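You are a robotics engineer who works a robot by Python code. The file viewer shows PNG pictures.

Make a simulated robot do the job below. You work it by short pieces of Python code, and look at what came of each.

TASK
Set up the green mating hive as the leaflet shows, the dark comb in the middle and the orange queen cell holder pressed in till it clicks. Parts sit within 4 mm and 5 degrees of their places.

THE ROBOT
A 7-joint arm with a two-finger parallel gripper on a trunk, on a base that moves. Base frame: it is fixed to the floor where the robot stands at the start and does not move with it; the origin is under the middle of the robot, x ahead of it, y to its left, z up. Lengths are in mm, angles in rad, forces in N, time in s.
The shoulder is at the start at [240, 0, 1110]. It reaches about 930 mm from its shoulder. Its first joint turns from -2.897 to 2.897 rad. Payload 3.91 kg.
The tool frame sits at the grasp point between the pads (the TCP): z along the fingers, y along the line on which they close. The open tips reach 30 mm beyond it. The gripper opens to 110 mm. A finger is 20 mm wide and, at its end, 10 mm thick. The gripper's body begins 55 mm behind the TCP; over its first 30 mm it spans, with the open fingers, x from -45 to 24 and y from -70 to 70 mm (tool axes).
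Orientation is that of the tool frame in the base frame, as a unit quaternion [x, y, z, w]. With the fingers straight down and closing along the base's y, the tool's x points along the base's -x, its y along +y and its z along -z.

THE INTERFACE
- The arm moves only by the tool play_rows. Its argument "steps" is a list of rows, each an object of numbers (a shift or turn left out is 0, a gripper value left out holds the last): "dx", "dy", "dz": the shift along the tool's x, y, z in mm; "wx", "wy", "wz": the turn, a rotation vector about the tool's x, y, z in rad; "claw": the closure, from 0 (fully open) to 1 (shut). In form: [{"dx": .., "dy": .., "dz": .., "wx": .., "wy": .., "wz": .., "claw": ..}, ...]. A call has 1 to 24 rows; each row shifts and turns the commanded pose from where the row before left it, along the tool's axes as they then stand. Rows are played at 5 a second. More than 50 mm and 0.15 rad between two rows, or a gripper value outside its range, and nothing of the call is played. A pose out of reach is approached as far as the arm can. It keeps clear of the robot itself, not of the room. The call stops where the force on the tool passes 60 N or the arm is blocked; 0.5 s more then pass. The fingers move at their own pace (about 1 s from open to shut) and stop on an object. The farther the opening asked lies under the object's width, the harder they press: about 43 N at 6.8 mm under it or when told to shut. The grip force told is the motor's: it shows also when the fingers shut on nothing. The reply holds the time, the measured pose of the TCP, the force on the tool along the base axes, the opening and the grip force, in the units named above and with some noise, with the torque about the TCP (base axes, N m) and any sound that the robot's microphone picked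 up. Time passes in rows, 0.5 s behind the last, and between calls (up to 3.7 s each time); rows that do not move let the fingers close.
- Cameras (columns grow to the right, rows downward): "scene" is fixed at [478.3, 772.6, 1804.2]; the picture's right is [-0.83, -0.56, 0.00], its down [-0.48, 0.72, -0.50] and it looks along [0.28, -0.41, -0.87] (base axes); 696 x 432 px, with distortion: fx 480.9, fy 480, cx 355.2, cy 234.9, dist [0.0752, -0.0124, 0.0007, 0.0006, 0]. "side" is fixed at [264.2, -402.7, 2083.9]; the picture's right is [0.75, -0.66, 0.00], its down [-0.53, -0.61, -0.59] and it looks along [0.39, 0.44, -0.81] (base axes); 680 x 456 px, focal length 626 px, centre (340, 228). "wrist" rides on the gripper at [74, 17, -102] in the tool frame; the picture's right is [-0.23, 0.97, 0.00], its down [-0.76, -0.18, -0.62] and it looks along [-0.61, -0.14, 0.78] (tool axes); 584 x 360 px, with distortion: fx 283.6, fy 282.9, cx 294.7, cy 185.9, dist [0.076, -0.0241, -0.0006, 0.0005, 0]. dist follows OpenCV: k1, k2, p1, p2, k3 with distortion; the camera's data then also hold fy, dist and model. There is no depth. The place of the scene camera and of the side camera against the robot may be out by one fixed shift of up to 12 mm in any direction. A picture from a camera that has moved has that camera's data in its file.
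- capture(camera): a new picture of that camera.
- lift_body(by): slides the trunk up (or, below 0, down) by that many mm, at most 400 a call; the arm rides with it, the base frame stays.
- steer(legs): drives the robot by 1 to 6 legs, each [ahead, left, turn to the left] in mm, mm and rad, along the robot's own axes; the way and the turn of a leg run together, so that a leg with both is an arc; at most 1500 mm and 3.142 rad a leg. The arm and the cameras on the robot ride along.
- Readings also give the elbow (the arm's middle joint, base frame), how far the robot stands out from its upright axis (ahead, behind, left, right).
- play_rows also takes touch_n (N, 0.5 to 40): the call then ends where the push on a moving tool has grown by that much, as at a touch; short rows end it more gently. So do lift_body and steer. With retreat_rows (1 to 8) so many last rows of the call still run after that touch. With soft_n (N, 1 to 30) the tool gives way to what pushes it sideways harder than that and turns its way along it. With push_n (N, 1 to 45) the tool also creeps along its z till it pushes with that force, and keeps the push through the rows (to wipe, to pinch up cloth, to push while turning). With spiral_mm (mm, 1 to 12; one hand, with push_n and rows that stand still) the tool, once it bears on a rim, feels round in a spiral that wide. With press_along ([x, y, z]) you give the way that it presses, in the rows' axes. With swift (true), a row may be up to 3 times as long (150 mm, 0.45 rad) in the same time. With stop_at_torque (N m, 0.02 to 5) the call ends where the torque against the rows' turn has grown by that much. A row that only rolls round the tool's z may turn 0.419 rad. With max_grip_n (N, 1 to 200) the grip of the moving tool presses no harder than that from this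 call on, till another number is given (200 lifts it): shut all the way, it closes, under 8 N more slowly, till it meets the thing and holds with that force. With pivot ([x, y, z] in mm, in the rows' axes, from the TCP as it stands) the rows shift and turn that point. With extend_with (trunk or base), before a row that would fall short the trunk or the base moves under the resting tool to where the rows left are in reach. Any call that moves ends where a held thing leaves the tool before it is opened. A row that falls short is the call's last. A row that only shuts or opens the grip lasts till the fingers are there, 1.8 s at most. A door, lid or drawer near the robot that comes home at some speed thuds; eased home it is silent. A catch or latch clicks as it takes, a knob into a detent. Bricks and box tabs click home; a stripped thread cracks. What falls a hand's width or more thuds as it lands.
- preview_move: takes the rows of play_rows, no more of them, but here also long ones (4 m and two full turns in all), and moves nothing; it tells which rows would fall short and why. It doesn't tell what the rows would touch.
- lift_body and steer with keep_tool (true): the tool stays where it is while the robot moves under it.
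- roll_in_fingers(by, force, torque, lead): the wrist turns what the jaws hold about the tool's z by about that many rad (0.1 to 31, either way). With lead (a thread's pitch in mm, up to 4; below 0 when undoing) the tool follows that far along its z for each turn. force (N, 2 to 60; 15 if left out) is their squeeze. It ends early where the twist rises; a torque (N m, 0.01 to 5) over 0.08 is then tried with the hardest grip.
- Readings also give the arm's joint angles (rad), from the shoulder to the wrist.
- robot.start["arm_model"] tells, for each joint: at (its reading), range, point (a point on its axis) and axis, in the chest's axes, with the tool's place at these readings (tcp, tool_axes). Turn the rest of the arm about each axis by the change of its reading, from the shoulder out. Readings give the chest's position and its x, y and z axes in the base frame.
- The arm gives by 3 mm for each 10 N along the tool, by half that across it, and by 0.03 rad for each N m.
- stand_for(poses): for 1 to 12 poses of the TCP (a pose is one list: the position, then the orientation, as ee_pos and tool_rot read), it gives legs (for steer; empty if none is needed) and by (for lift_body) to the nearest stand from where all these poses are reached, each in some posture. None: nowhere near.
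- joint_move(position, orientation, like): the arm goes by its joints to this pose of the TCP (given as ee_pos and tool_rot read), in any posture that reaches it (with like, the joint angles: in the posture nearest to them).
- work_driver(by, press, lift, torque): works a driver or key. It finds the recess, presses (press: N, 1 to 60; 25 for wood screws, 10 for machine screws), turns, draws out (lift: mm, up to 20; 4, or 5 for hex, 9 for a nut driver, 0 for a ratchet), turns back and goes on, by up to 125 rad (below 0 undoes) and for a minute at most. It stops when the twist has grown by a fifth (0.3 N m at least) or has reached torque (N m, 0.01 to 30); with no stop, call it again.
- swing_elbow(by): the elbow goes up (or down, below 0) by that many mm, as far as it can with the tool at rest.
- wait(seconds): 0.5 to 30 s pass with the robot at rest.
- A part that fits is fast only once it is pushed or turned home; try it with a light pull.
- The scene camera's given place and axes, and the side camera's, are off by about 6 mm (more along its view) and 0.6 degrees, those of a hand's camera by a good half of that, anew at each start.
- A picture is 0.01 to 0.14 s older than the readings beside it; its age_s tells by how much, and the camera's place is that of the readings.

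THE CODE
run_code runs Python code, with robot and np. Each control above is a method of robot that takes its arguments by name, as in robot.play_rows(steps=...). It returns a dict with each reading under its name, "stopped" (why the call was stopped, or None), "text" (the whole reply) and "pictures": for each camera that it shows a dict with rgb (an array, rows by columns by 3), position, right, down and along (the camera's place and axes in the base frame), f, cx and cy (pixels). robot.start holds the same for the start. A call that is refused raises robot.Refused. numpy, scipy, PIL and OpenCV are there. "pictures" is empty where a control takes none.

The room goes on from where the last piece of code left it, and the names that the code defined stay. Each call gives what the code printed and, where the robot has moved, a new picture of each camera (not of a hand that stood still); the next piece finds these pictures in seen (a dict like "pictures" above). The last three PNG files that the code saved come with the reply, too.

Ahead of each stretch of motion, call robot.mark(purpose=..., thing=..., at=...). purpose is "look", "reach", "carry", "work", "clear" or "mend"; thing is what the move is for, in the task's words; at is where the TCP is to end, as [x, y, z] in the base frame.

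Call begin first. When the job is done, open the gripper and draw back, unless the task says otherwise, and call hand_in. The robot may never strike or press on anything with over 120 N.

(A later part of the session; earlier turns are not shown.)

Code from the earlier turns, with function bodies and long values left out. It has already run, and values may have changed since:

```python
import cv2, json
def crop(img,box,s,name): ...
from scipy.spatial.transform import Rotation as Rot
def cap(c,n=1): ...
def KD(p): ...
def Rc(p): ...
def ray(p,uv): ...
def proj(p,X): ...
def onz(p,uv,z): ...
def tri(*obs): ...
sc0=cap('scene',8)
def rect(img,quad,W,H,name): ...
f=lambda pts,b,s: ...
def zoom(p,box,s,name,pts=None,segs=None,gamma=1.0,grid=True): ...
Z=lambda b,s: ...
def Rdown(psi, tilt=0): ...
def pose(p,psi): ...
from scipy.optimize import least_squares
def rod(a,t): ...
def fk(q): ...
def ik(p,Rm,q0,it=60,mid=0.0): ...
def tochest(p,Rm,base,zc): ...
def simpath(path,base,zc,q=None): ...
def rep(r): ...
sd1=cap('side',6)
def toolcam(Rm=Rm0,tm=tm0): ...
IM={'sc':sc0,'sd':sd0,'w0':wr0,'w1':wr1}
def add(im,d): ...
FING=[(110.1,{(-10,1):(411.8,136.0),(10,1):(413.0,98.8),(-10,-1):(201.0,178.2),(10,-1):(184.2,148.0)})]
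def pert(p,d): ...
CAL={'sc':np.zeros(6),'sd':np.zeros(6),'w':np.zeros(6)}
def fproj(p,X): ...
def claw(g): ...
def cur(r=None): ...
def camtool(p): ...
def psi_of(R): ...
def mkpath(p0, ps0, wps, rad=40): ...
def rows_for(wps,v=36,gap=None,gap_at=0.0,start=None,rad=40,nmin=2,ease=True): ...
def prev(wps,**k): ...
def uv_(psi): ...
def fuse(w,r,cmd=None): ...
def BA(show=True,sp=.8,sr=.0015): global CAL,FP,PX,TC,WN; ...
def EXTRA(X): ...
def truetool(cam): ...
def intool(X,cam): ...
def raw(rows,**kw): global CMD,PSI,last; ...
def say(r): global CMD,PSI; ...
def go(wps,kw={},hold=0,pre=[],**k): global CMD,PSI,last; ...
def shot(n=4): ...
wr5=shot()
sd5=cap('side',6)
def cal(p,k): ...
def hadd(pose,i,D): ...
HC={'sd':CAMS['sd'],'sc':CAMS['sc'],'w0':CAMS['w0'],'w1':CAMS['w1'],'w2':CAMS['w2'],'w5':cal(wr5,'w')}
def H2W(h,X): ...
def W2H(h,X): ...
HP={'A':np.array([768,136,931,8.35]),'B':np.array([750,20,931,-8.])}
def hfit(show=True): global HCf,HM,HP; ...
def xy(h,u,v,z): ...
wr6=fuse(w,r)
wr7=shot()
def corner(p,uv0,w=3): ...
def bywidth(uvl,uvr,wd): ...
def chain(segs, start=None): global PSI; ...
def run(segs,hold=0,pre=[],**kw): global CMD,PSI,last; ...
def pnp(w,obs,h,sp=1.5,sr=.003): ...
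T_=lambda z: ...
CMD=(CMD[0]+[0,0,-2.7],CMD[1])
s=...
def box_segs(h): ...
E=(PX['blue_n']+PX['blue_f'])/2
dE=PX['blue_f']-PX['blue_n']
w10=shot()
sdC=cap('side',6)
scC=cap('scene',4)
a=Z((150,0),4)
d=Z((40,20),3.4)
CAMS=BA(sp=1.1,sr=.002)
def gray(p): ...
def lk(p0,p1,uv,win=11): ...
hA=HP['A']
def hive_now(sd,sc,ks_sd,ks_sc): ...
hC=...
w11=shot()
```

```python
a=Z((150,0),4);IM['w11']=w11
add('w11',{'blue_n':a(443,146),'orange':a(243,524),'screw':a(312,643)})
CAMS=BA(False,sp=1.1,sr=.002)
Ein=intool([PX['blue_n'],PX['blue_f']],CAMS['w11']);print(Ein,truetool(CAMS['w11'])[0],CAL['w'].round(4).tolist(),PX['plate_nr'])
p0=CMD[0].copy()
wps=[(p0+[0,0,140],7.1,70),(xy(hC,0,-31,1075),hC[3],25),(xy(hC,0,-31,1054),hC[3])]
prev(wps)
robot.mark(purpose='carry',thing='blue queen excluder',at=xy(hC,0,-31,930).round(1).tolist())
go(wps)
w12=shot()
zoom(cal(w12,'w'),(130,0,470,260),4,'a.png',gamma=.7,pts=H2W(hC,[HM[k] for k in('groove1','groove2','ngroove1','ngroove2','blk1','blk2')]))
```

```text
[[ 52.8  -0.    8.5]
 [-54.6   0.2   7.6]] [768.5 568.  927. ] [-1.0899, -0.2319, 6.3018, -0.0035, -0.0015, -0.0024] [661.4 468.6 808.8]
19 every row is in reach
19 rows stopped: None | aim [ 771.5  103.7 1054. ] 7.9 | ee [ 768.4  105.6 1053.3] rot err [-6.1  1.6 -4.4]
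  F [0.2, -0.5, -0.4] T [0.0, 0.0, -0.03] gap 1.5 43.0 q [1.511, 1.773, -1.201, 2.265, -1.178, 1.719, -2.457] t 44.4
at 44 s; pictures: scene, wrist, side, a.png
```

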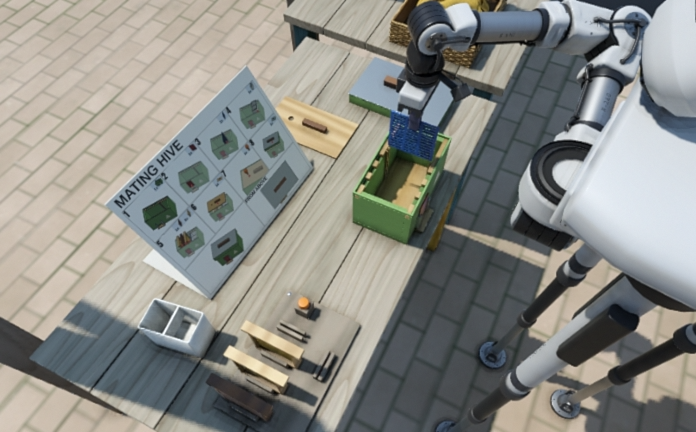

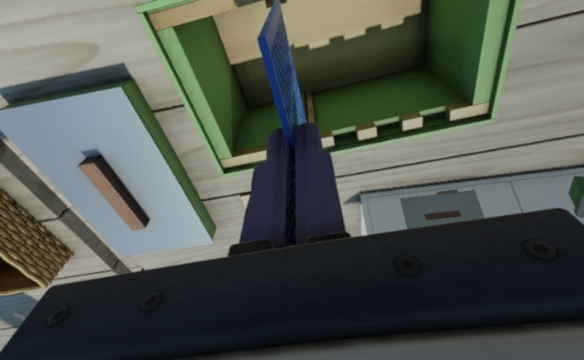

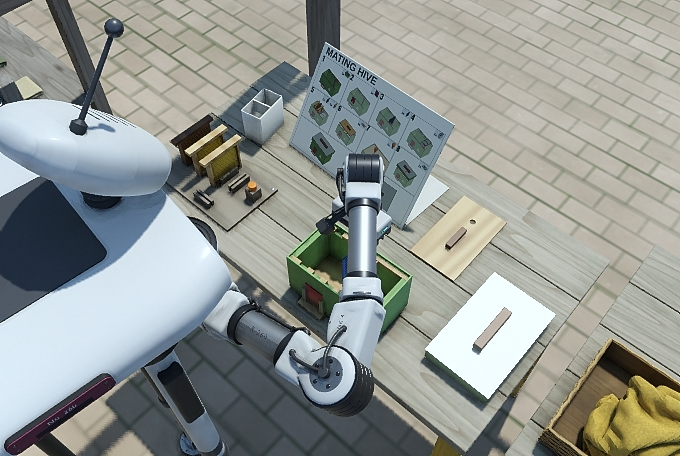

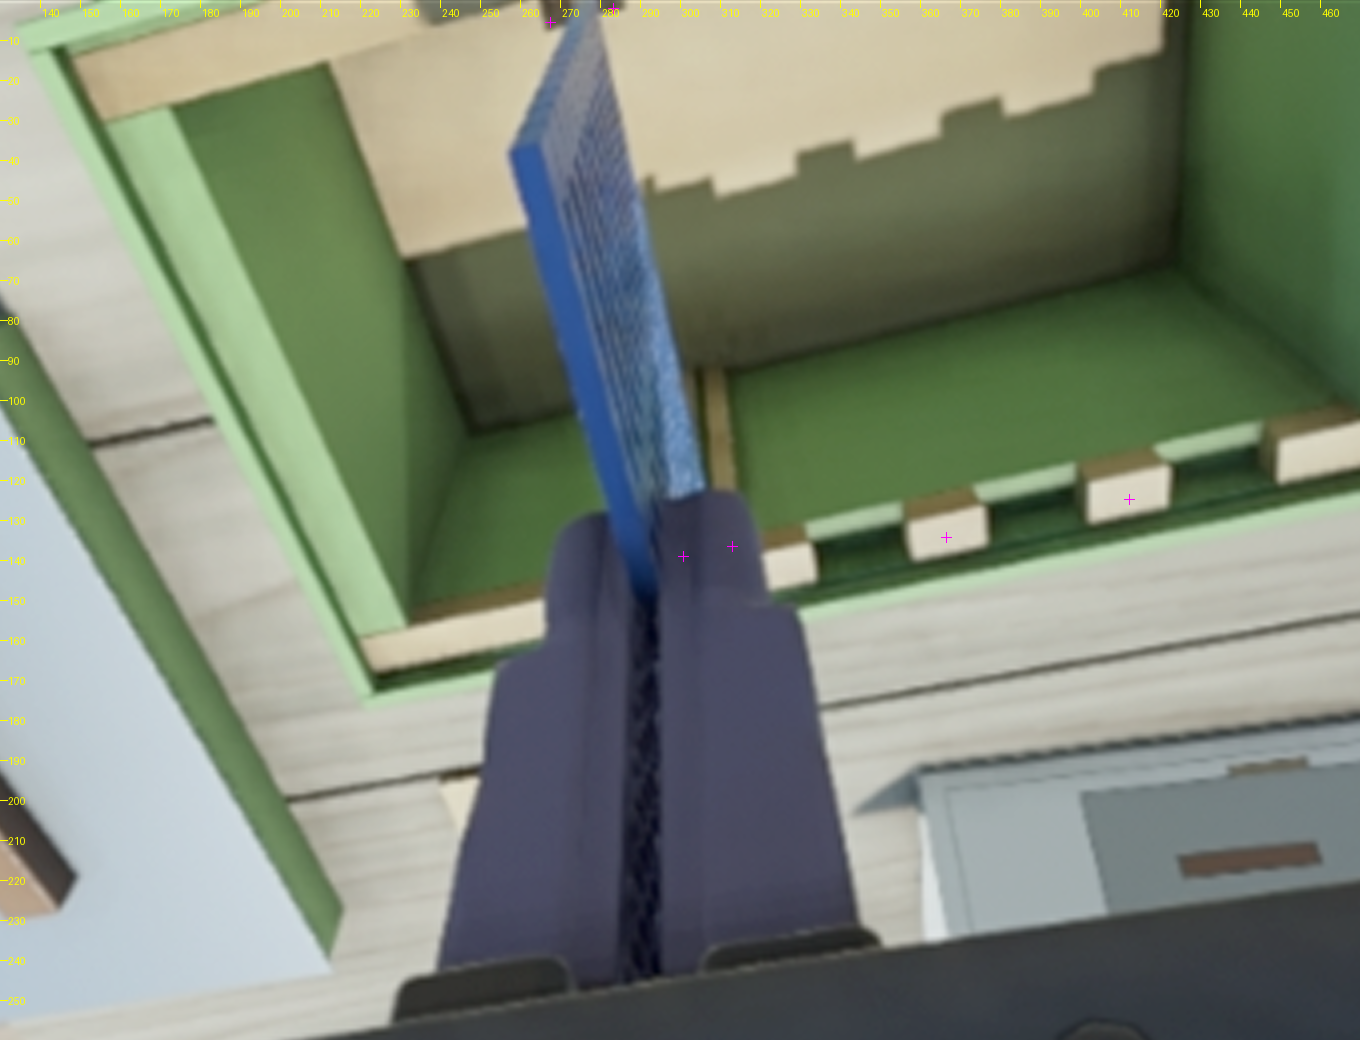

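```python
from scipy.ndimage import map_coordinates,gaussian_filter
def edge_meas(cam,img,A,B,n=30,rng_=3.0,thr=6,pol=None,mask=None,chan=None):
    # sample the projected edge A-B, return 3D points, found pixels, normals
    I=img.astype(float);ts=np.linspace(.04,.96,n);X=np.array(A)+ts[:,None]*(np.array(B)-np.array(A))
    u0=fproj(cam,X);u1=fproj(cam,X+(np.array(B)-np.array(A))*1e-3);tn=(u1-u0);tn/=np.linalg.norm(tn,axis=1)[:,None];nn=np.c_[-tn[:,1],tn[:,0]]
    s=np.arange(-rng_-1,rng_+1.01,.1);out=[]
    for x,u,nv,tv in zip(X,u0,nn,tn):
        if not(4<u[0]<I.shape[1]-5 and 4<u[1]<I.shape[0]-5):continue
        if mask is not None and mask[int(round(u[1])),int(round(u[0]))]:continue
        pr=np.zeros((len(s),3))
        for o in(-1.5,-.5,.5,1.5):
            q=u+o*tv+s[:,None]*nv
            pr+=np.array([map_coordinates(I[...,c],[q[:,1],q[:,0]],order=1) for c in range(3)]).T/4
        from scipy.ndimage import gaussian_filter1d
        g=gaussian_filter1d(pr,6,axis=0,order=1)*10
        m=np.linalg.norm(g,axis=1)/1.7 if chan is None else np.abs(g@chan) if pol is None else pol*(g@chan)
        m[:10]=0;m[-10:]=0;j=m.argmax()
        if m[j]>thr and 10<j<len(s)-11:out.append((x,u+s[j]*nv,nv))
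    return out
def handmask(w,extra=None):
    I=w['rgb'].astype(int);m=((I[...,2]-I[...,1]>8)&(I.sum(2)<420))
    yy,xx=np.mgrid[:360,:584];m|=yy>(278-xx*0.122)-4
    if extra is not None:m|=extra
    return cv2.dilate(m.astype(np.uint8),np.ones((9,9),np.uint8))>0
RIM=[((su*70.6,-120.7,0),(su*70.6,120.7,0)) for su in(1,-1)]+[((-70.6,sv*120.7,0),(70.6,sv*120.7,0)) for sv in(1,-1)]
a=Z((130,0),4)
zoom(w12,(330,0,584,200),5,'b.png',gamma=.7)
obs={'hive_near_right':a(24,51),'hive_far_right':a(366,702),'blk1':a(1128,493),'blk2':a(947,532),'hive_far_left':corner(w12,(495,121))}
print(obs)
c12=pnp(w12,obs,hC);t,R=truetool(c12)
def rel(c,h):
    t,R=truetool(c);print('tool in hive',W2H(h,t),'yaw %.2f'%(psi_of(R)-h[3]),'tilt',Rot.from_euler('z',-h[3],degrees=True).apply(R.apply([0,0,1]))[:2]*1e3);return t,R
rel(c12,hC)
for uv in [(1088,485),(1166,467),(1171,505),(1090,523),(908,522),(984,504),(989,542),(911,560),(810,544),(1275,445),(173,106),(408,625),(107,123),(360,640),(72,58),(370,674)]:
    print(uv,W2H(hC,onz(c12,a(*uv),hC[2]-6)))
print('floor',[W2H(hC,onz(c12,a(*uv),hC[2]-z)) for uv in((472,436),(1173,268)) for z in(116,120)])
print([W2H(hC,t+R.apply(p)) for p in list(Ein)+list(Ein+[0,0,110])])
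```

```text
{'hive_near_right': (136.0, 12.75), 'hive_far_right': (221.5, 175.5), 'blk1': (412.0, 123.25), 'blk2': (366.75, 133.0), 'hive_far_left': (np.float32(495.36465), np.float32(120.814476))}
pnp [ 0.9  0.6 -2.7  1.3  7.8 -4.8] rms 1.37
tool in hive [ -3.4 -27.9 126.3] yaw -0.73 tilt [-1.4 -8.3]
(1088, 485) [55.7 50.9 -6. ]
(1166, 467) [55.6 66.7 -6. ]
(1171, 505) [65. 68. -6.]
(1090, 523) [65.1 51.3 -6. ]
(908, 522) [55.  12.8 -6. ]
(984, 504) [54.7 29.2 -6. ]
(989, 542) [64.4 29.7 -6. ]
(911, 560) [64.7 12.4 -6. ]
(810, 544) [55.1 -9.1 -6. ]
(1275, 445) [56.1 88.  -6. ]
(173, 106) [ -55.9 -104.4   -6. ]
(408, 625) [  53.8 -105.4   -6. ]
(107, 123) [ -56.1 -117.    -6. ]
(360, 640) [  55.1 -118.2   -6. ]
(72, 58) [ -66.  -117.4   -6. ]
(370, 674) [  64.9 -119.8   -6. ]
floor [array([  54.2, -104.9, -116. ]), array([  55.7, -106. , -120. ]), array([  56.1,  103.5, -116. ]), array([  57.6,  104.8, -120. ])]
[array([-56.2, -27.3, 117.9]), array([ 51.1, -28.5, 118.7]), array([-56.3, -28.3,   7.9]), array([ 51. , -29.4,   8.7])]
at 44 s; pictures: b.png
```

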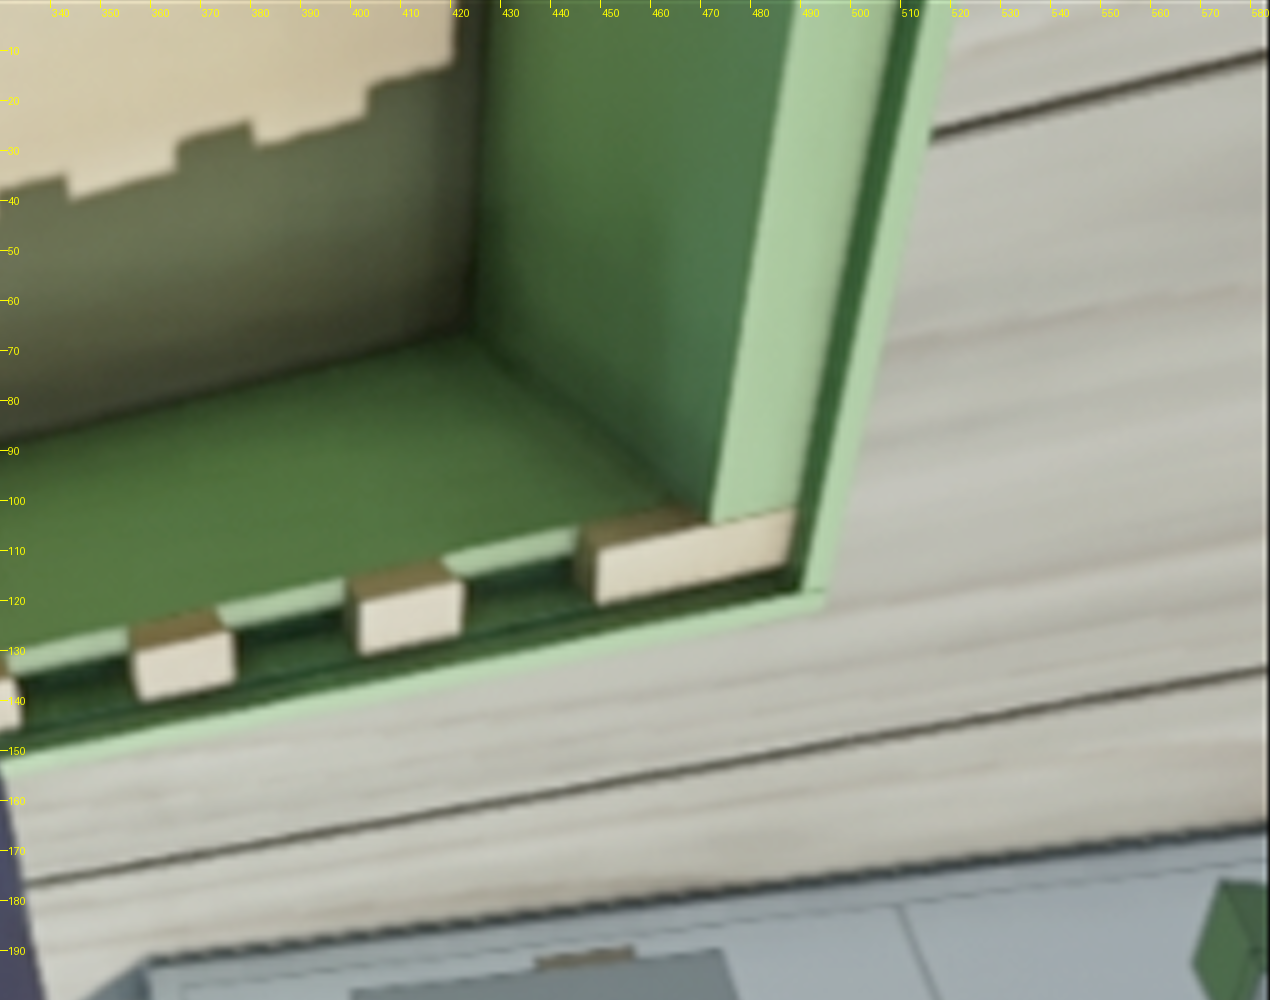

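```python
PN=['a','b','ar','br','ai','bi','zl','n0','pitch','nw','zn','zf','H']
DIM=dict(a=70.3,b=120.3,ar=66.5,br=116.5,ai=55,bi=104.5,zl=-6,n0=2,pitch=38,nw=21,zn=-15,zf=-116,H=-127)
def hive_edges(D):
    E={};g=type('o',(),D)
    for s,n in((1,'f'),(-1,'n')):
        E['out_'+n]=((s*g.a,-g.b,0),(s*g.a,g.b,0));E['rim_'+n]=((s*g.ar,-g.br,0),(s*g.ar,g.br,0))
        E['ledge_'+n]=((s*g.ai,-g.bi,g.zl),(s*g.ai,-42,g.zl));E['ledgeb_'+n]=((s*g.ar,-g.bi,g.zl),(s*g.ar,-12,g.zl))
        for i in range(3):
            c=g.n0+i*g.pitch
            for sv,m in((1,'l'),(-1,'r')):E['notch%d%s_%s'%(i,m,n)]=((s*(g.ai+1.5),c+sv*g.nw/2,g.zl),(s*(g.ar-2.5),c+sv*g.nw/2,g.zl))
            E['nfloor%d_%s'%(i,n)]=((s*g.ai,c-g.nw/2+2,g.zn),(s*g.ai,c+g.nw/2-2,g.zn))
            E['blk%d_%s'%(i,n)]=((s*g.ai,c+g.nw/2+2,g.zl),(s*g.ai,c+g.pitch-g.nw/2-2,g.zl))
    for s,n in((1,'l'),(-1,'r')):
        E['out_'+n]=((-g.a,s*g.b,0),(g.a,s*g.b,0));E['rim_'+n]=((-g.ar,s*g.br,0),(g.ar,s*g.br,0));E['ledge_'+n]=((-g.ai,s*g.bi,g.zl),(g.ai,s*g.bi,g.zl))
        E['vert_n'+n]=((-g.a,s*g.b,-8),(-g.a,s*g.b,g.H+8));E['vert_f'+n]=((g.a,s*g.b,-8),(g.a,s*g.b,g.H+8))
    E['floor_f']=((g.ai,-g.bi,g.zf),(g.ai,g.bi,g.zf))
    return {k:(np.array(a,float),np.array(b,float)) for k,(a,b) in E.items()}
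def polymask(poly):
    m=np.zeros((360,584),np.uint8);cv2.fillPoly(m,[np.int32(poly)],1);return m>0
def meas(cam,h,keys,mask,D=None,rng_=2.5,efun=None):
    E=(efun or hive_edges)(D or DIM);M=[]
    for k in E:
        if not any(__import__('fnmatch').fnmatch(k,p) for p in keys):continue
        A,B=E[k];L=np.linalg.norm(B-A);n=max(2,int(L/6))
        for x,q,nv in edge_meas(cam,cam['rgb'],H2W(h,A),H2W(h,B),n,rng_,5,mask=mask):
            M.append((k,np.linalg.norm(x-H2W(h,A))/L,q,nv))
    return M
def eres(cam,h,M,E):
    X=np.array([E[k][0]+t*(E[k][1]-E[k][0]) for k,t,_,_ in M]);return ((fproj(cam,H2W(h,X))-np.array([m[2] for m in M]))*np.array([m[3] for m in M])).sum(1)
slm=polymask([(255,100),(340,95),(356,170),(246,190)]);exm=polymask([(255,35),(272,0),(284,0),(308,125),(284,150)])
V={'w5':[HCf['w5'],'B',['out_n','rim_n','out_l','ledge_l','vert_nr','notch*_n'],handmask(wr5,slm)],
   'w6':[HCf['w6'],'B',['out_n','rim_n','out_l','rim_l','ledge_l','out_r','ledge_r','ledge_n','vert_nr','vert_nl','notch*_f','nfloor*_f','blk*_f'],handmask(wr6,slm)],
   'w7':[HCf['w7'],'B',['out_n','rim_n','out_l','rim_l','ledge_l','out_r','ledge_r','ledge_n','vert_nr','vert_nl','notch*_n','blk*_n'],handmask(wr7,slm)],
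   'w12':[c12,'C',['out_*','rim_*','ledge_*','ledgeb_f','notch*_f','nfloor*_f','blk*_f','floor_f'],handmask(w12,exm)],
   'sd5':[CAMS['sd']|{'rgb':sd5['rgb']},'B',['out_f','out_n','out_r','vert_nr'],None],
   'sdC':[CAMS['sd']|{'rgb':sdC['rgb']},'C',['out_*','vert_nr','vert_nl'],None],
   'scC':[CAMS['sc']|{'rgb':scC['rgb']},'C',['out_l','vert_fl'],None]}
for k,w in(('w5',wr5),('w6',wr6),('w7',wr7),('w12',w12)):V[k].append(cal(w,'w'))
HP['C']=hC.copy()
sg=np.array([1.2]*3+[.0025]*3)
for it in range(3):
    MM={k:meas(v[0],HP[v[1]],v[2],v[3],rng_=[3,2,1.5][it] if k[0]=='w' else 1.2) for k,v in V.items()}
    ws=[k for k in V if k[0]=='w']
    def un(x):
        D=dict(zip(PN,x[:13]));hp={'B':np.r_[x[13:15],x[19],x[15]],'C':np.r_[x[16:18],x[19],x[18]]}
        cams={k:(pert(V[k][4],x[20+6*ws.index(k):26+6*ws.index(k)]*sg) if k in ws else V[k][0]) for k in V};return D,hp,cams
    d0=np.array([DIM[k] for k in PN])
    def res(x):
        D,hp,cams=un(x);E=hive_edges(D)
        return np.concatenate([eres(cams[k],hp[V[k][1]],MM[k],E)/(.6 if k in ws else .8) for k in V]+[x[20:],(x[:13]-d0)/3])
    x0=np.r_[d0,HP['B'][[0,1,3]],HP['C'][[0,1,3]],HP['C'][2],np.zeros(6*len(ws))] if it==0 else s.x
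    s=least_squares(res,x0,loss='soft_l1',f_scale=1.,x_scale='jac');DIM,hp,cams=un(s.x);HP.update(hp)
    for k in V:V[k][0]=cams[k]
print({k:round(v,2) for k,v in DIM.items()},HP,(s.x[20:].reshape(-1,6)*sg*[1,1,1,1e3,1e3,1e3]))
E=hive_edges(DIM)
for k in V:
    e=eres(cams[k],HP[V[k][1]],MM[k],E);print(k,len(e),'med %.2f'%np.median(np.abs(e)),{kk:round(float(np.median([x for x,m in zip(e,MM[k]) if m[0]==kk])),1) for kk in {m[0] for m in MM[k]} if abs(np.median([x for x,m in zip(e,MM[k]) if m[0]==kk]))>.5})
hC=HP['C'];c12=cams['w12'];t,R=rel(c12,hC)
zoom(c12,(120,0,530,200),3.4,'a.png',gamma=.7,segs=[(H2W(hC,a_),H2W(hC,b_)) for k,(a_,b_) in E.items() if 'vert' not in k])
```

```text
{'a': np.float64(69.79), 'b': np.float64(120.04), 'ar': np.float64(66.15), 'br': np.float64(116.08), 'ai': np.float64(54.42), 'bi': np.float64(104.05), 'zl': np.float64(-6.68), 'n0': np.float64(1.93), 'pitch': np.float64(37.69), 'nw': np.float64(21.35), 'zn': np.float64(-16.51), 'zf': np.float64(-122.63), 'H': np.float64(-127.24)} {'A': array([766.9, 135.3, 929.8,   8.2]), 'B': array([791.9,  57.8, 927.7,  24.4]), 'C': array([766.6, 134.3, 927.7,   8.1])} [[-1.1 -1.2  3.8 -0.4 -1.5 -0.9]
 [ 0.9 -1.1  3.6 -4.4 -0.3  0.3]
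 [-1.1 -1.7  2.2 -1.7  0.2 -0.5]
 [-0.3 -1.7  3.1 -1.5 -0.1  0.7]]
w5 114 med 0.10 {}
w6 117 med 0.11 {}
w7 112 med 0.14 {}
w12 172 med 0.11 {'ledgeb_f': 1.5}
sd5 115 med 0.29 {}
sdC 155 med 0.32 {}
scC 36 med 0.58 {'vert_fl': -0.6}
tool in hive [ -1.4 -28.4 122.3] yaw -0.35 tilt [-3.4 -4.9]
at 44 s; pictures: a.png
```

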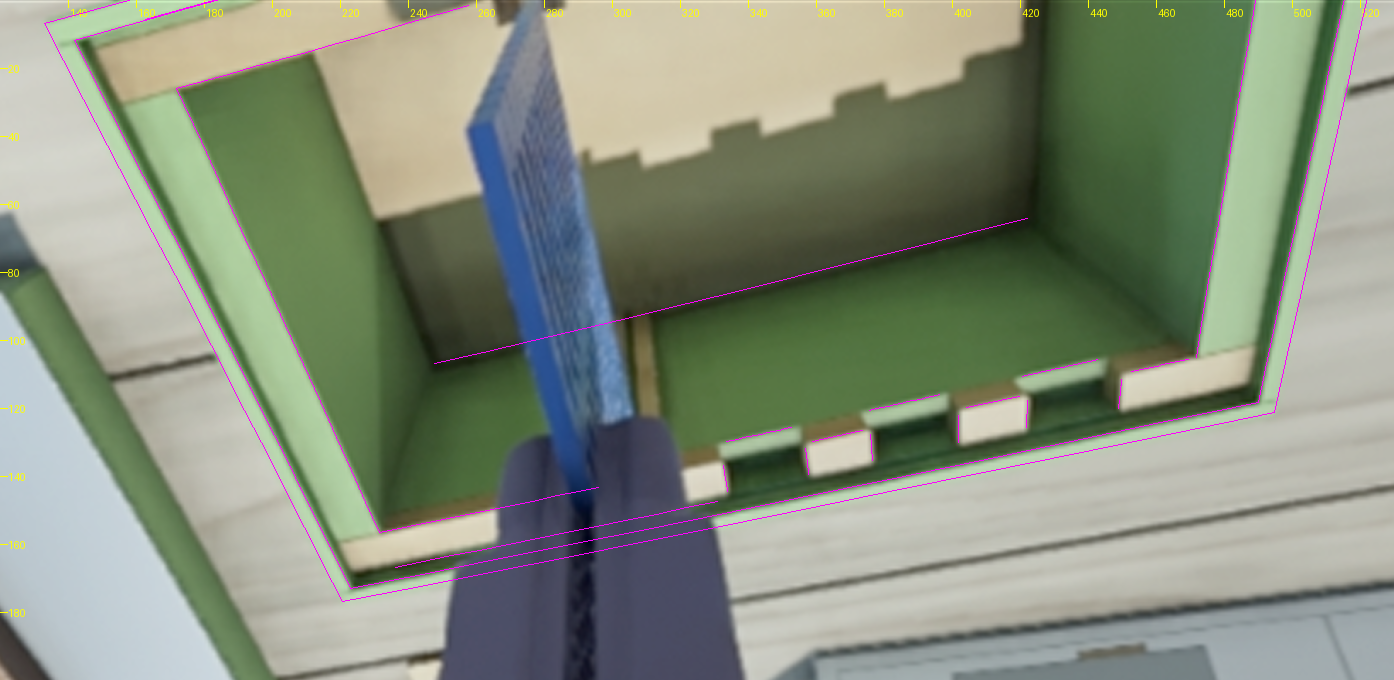

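```python
sc12=cap('scene',8);cs=CAMS['sc']|{'rgb':sc12['rgb']}
Eh=np.array([W2H(hC,t+R.apply(p)) for p in Ein]);print(Eh)
# true vertical at grasp time, in the tool frame
dn=truetool(CAMS['w11'])[1].inv().apply([0,0,-1]);print(dn*1e3)
Eb=np.array([W2H(hC,t+R.apply(p+dn*110)) for p in Ein]);print(Eb)
segs=[(H2W(hC,a_),H2W(hC,b_)) for a_,b_ in [(Eh[0],Eb[0]),(Eh[1],Eb[1]),(Eb[0],Eb[1]),(Eh[0],Eh[1])]+[E[k] for k in E if k[:3] in('out','led')and k[:6]!='ledgeb']]
zoom(cs,(365,95,465,200),11,'a.png',gamma=.7,segs=segs)
zoom(cs,(365,95,465,200),11,'b.png',gamma=.7)
zoom(c12,(245,0,325,135),8,'c.png',gamma=.7,segs=segs[:4])
```

```text
[[-54.2 -28.2 113.9]
 [ 53.1 -28.6 114.5]]
[  -5.7    6.  1000. ]
[[-54.  -28.    3.9]
 [ 53.4 -28.5   4.5]]
at 44 s; pictures: a.png, b.png, c.png
```

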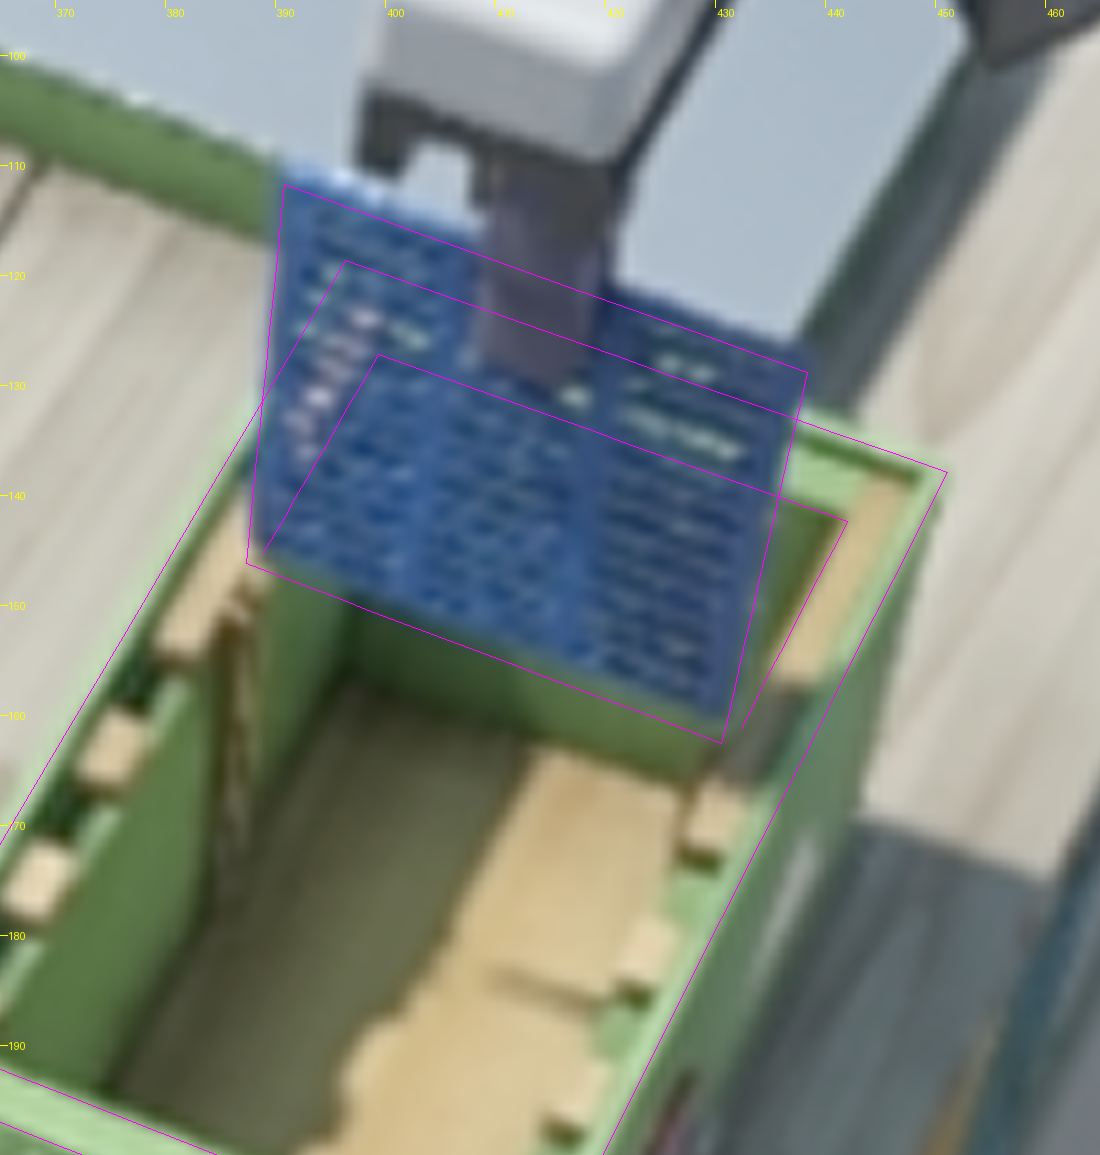

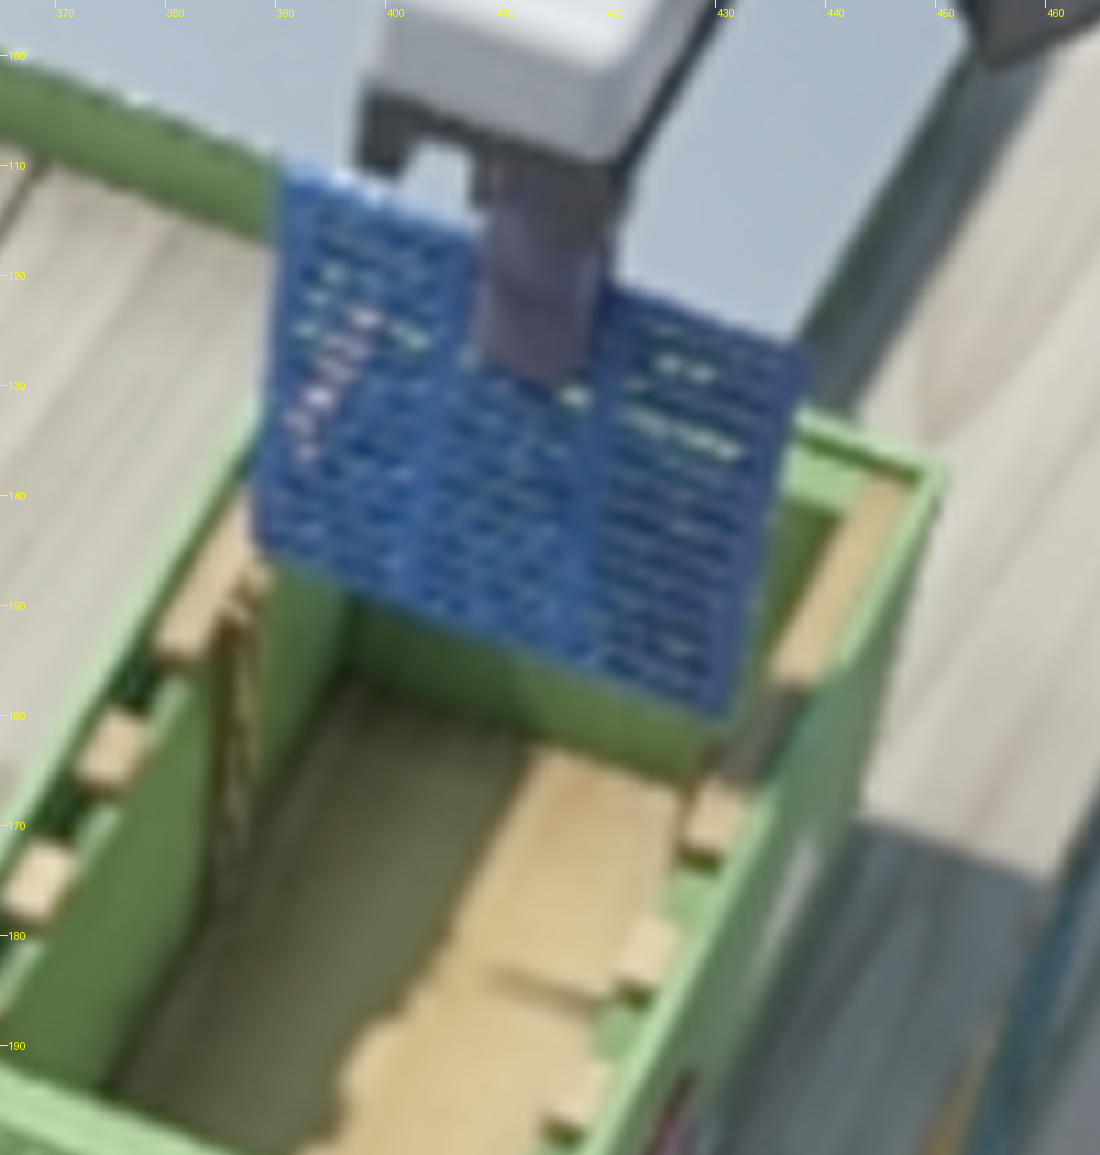

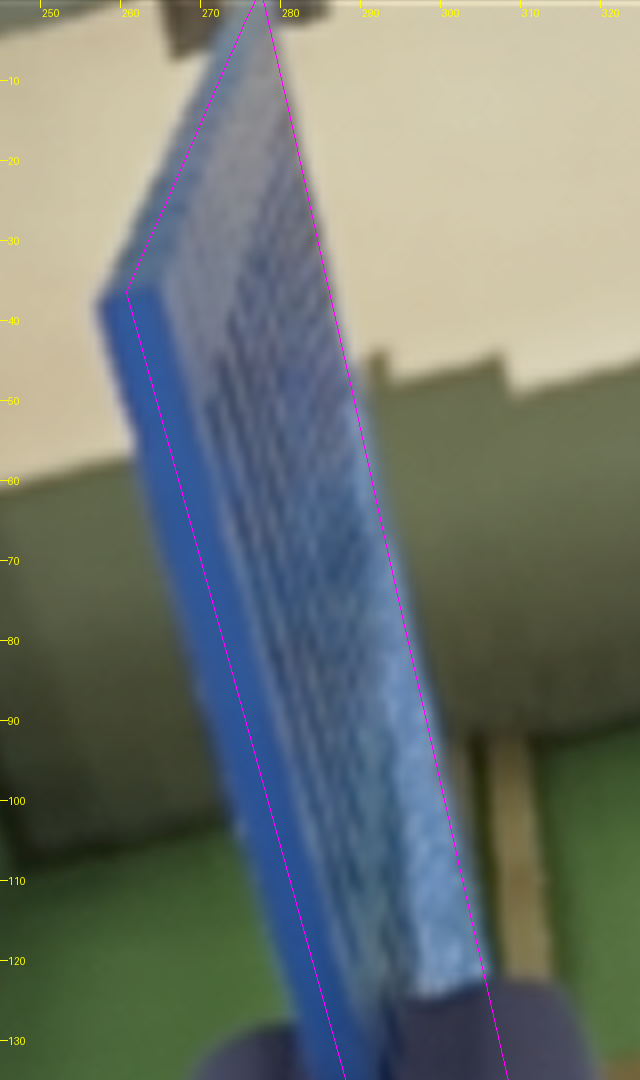

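```python
def hmove(h,du,dv,dz,dpsi=0,R=None):
    # one row: shift in the hive's axes, keeping the tilt
    R=R or CMD[1];d=R.inv().apply(Rot.from_euler('z',h[3],degrees=True).apply([du,dv,dz]));row=dict(zip(('dx','dy','dz'),map(float,d.round(4))))
    if dpsi:row['wz']=float(-np.radians(dpsi))
    return row
CMD=(fuse_t:=camtool(w12)[0],R);PSI=psi_of(R)
rows=[hmove(hC,.3,-1.5,-2,.15),hmove(hC,.2,-1.2,-2,.15)]+[hmove(hC,0,0,-s) for s in [2.5,2.5,2.5,2.5,3,4,15,25,25,20,4,3,2,2,2,1.5,1.5,1.5,1.5,1.5]]
raw(rows,touch_n=5)
w13=shot()
zoom(cal(w13,'w'),(130,0,470,260),4,'a.png',gamma=.7)
```

```text
stopped: None | aim [769.7 103.6 927. ] 8.0 | ee [771.7 103.1 928.6] rot err [1.  1.  1.9]
  F [-2.1, 1.2, 3.2] T [0.19, 0.04, 0.02] gap 1.5 43.3 q [1.518, 1.632, -1.522, 2.351, -1.492, 1.569, -2.45] t 51.8
at 52 s; pictures: scene, wrist, side, a.png
```

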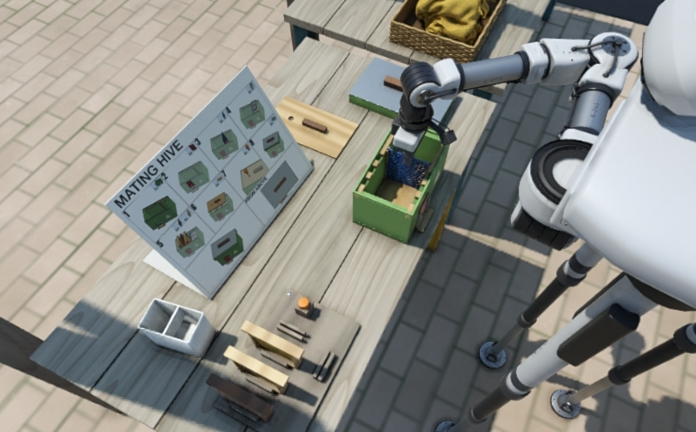

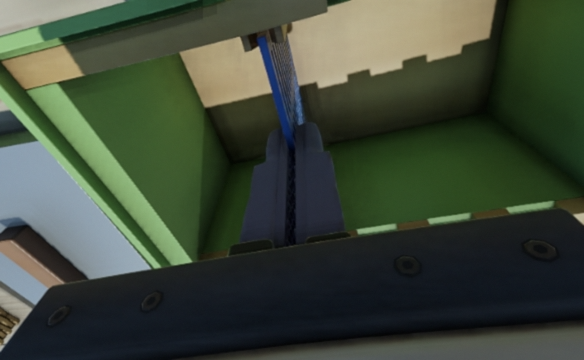

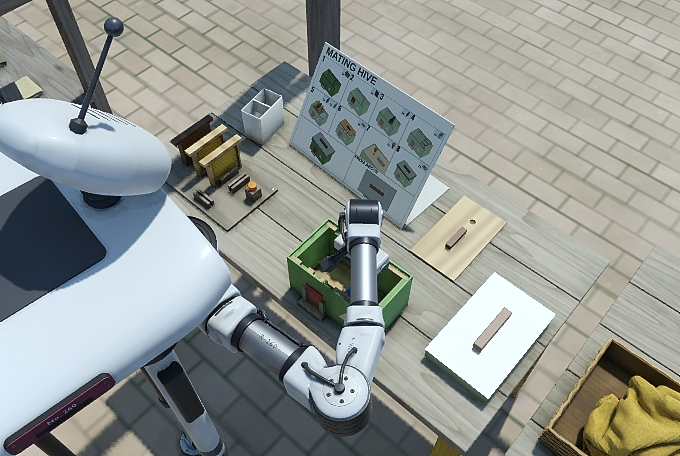

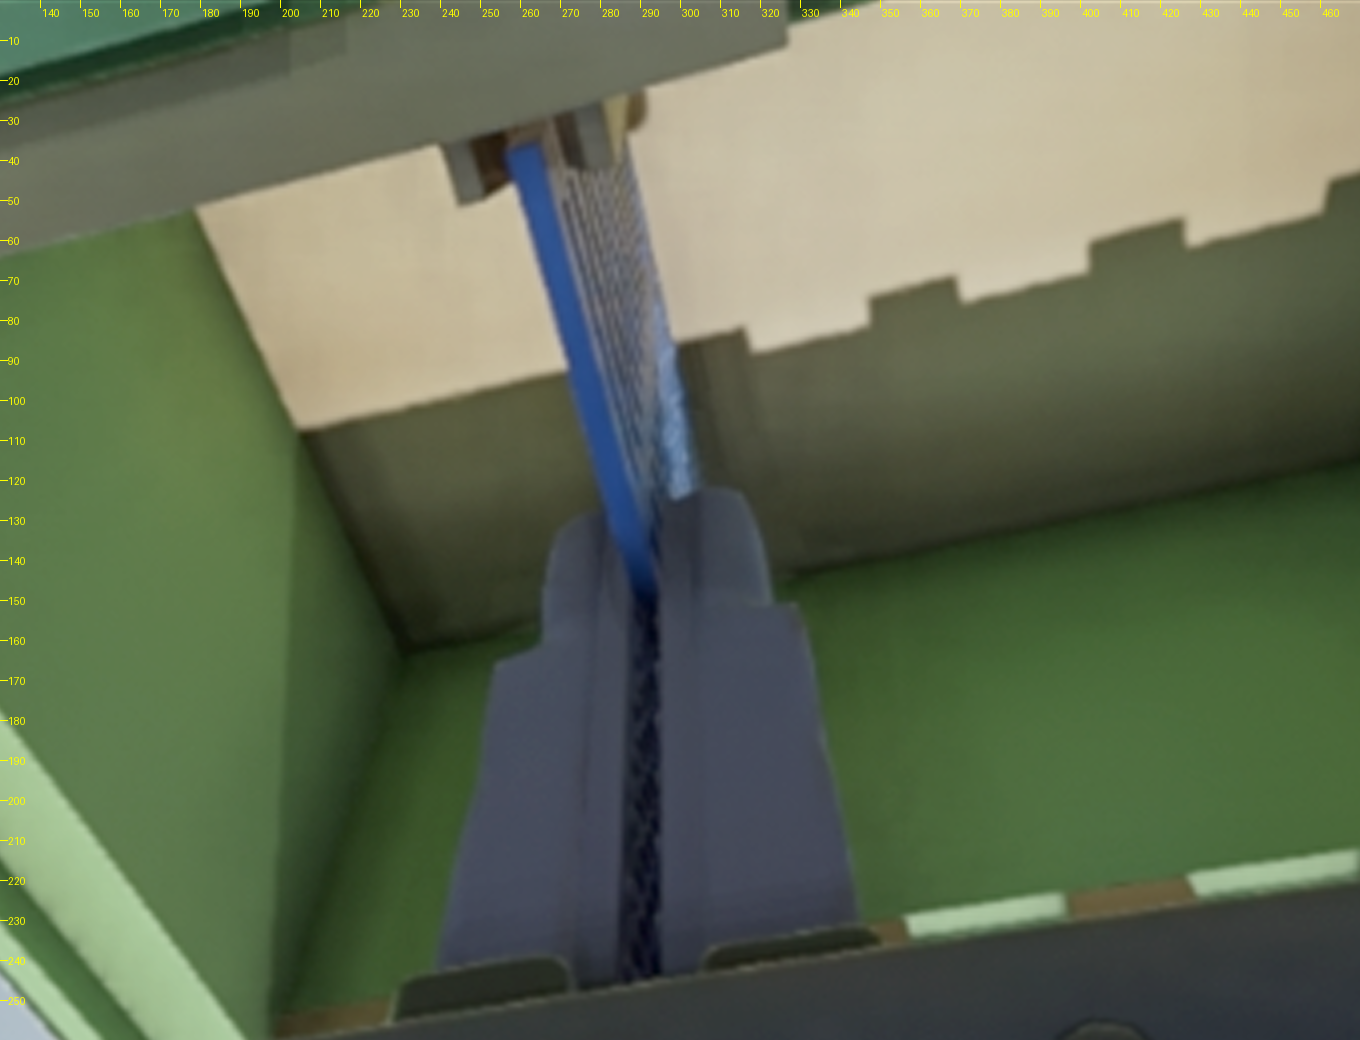

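```python
def fithive(w,h,keys,mask=None,sp=2.0,sr=.003,efun=None,D=None,r0=5):
    c0=cal(w,'w');c=c0;sg=np.array([sp]*3+[sr]*3);E=(efun or hive_edges)(D or DIM);x=np.zeros(6);off=np.array([0,-1.4,3.0,0,0,0]) if efun is None else np.zeros(6)
    c=pert(c0,off)
    for rg in(r0,2.5,1.5):
        M=meas(c,h,keys,mask,rng_=rg,efun=efun,D=D)
        s=least_squares(lambda x:np.r_[eres(pert(c0,off+x*sg),h,M,E)/.6,x],x,loss='soft_l1',f_scale=1.);x=s.x;c=pert(c0,off+x*sg)
    e=eres(c,h,M,E);print('fit',len(e),'med %.2f'%np.median(np.abs(e)),(off+x*sg)*[1,1,1,1e3,1e3,1e3],{kk:round(float(np.median([x for x,m in zip(e,M) if m[0]==kk])),1) for kk in {m[0] for m in M} if abs(np.median([x for x,m in zip(e,M) if m[0]==kk]))>.5})
    return c
c13=fithive(w13,hC,['out_r','rim_r','ledge_r','ledge_n','rim_n','nfloor*_f'],handmask(w13,exm));t,R=rel(c13,hC)
print('top of excluder',W2H(hC,t+R.apply(Ein[0])))
a=Z((130,0),4)
for uv in [(440,143),(459,207),(484,199),(469,137),(573,110),(587,170),(612,165),(645,120)]:print(uv,W2H(hC,onz(c13,a(*uv),hC[2]-8.5)))
Fc=np.mean([PX['feed_'+k] for k in('fl','fr','nl','nr')],0);dF=PX['feed_fl']+PX['feed_fr']-PX['feed_nl']-PX['feed_nr'];psF=np.degrees(np.arctan2(dF[1],dF[0]));print(Fc,psF,np.linalg.norm(dF)/2)
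CMD=(np.array([771.3,103.2,927.5]),CMD[1])
robot.mark(purpose='clear',thing='blue queen excluder',at=[771,103,1000])
raw([{'claw':claw(16),'dz':-1}])
wps=[(CMD[0]+[0,0,75],8,35),(np.r_[Fc[:2],1010],psF-90,45),(np.r_[Fc[:2],958],psF-90)]
prev(wps,v=40)
robot.mark(purpose='reach',thing='white feeder',at=(Fc+[0,0,8]).round(1).tolist())
go(wps,v=40,gap=22,gap_at=.5)
w14=shot();sdD=cap('side',6);scD=cap('scene',4)
zoom(cal(w14,'w'),(150,0,470,260),4,'a.png',gamma=.8,pts=[PX['feed_'+k] for k in('fl','fr','nl','nr')])
zoom(sdD,(275,205,425,355),7,'b.png',gamma=.7)
```

```text
fit 64 med 0.09 [-0.5 -1.5  2.6 -1.5 -0.2 -1.1] {}
tool in hive [  0.6 -31.8  -2.3] yaw -0.01 tilt [-6.6 -2.2]
top of excluder [-52.2 -31.8 -10.5]
(440, 143) [-54.3 -38.   -8.5]
(459, 207) [-49.5 -38.2  -8.5]
(484, 199) [-49.6 -35.9  -8.5]
(469, 137) [-54.1 -35.6  -8.5]
(573, 110) [-54.1 -26.9  -8.5]
(587, 170) [-49.7 -27.   -8.5]
(612, 165) [-49.6 -24.9  -8.5]
(645, 120) [-52.1 -21.5  -8.5]
[949.7 692.9 902.6] 16.59332081866713 103.52587789718224
stopped: None | aim [771.3 103.2 928.5] 8.0 | ee [771.8 101.8 928.9] rot err [ 1.3 -3.   2. ]
  F [-0.6, 0.6, 0.9] T [0.0, 0.05, 0.03] gap 15.8 0.2 q [1.524, 1.632, -1.522, 2.353, -1.496, 1.567, -2.452] t 52.6
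20 every row is in reach
20 rows stopped: None | aim [949.7 692.9 958. ] -73.4 | ee [950.1 692.3 956.3] rot err [-5.6 -0.8  1.4]
  F [0.2, -0.7, 0.1] T [-0.01, -0.01, 0.06] gap 22.0 0.0 q [-0.37, 1.738, -1.785, 0.803, -1.306, 1.539, -0.712] t 57.0
at 57 s; pictures: scene, wrist, side, a.png, b.png
```

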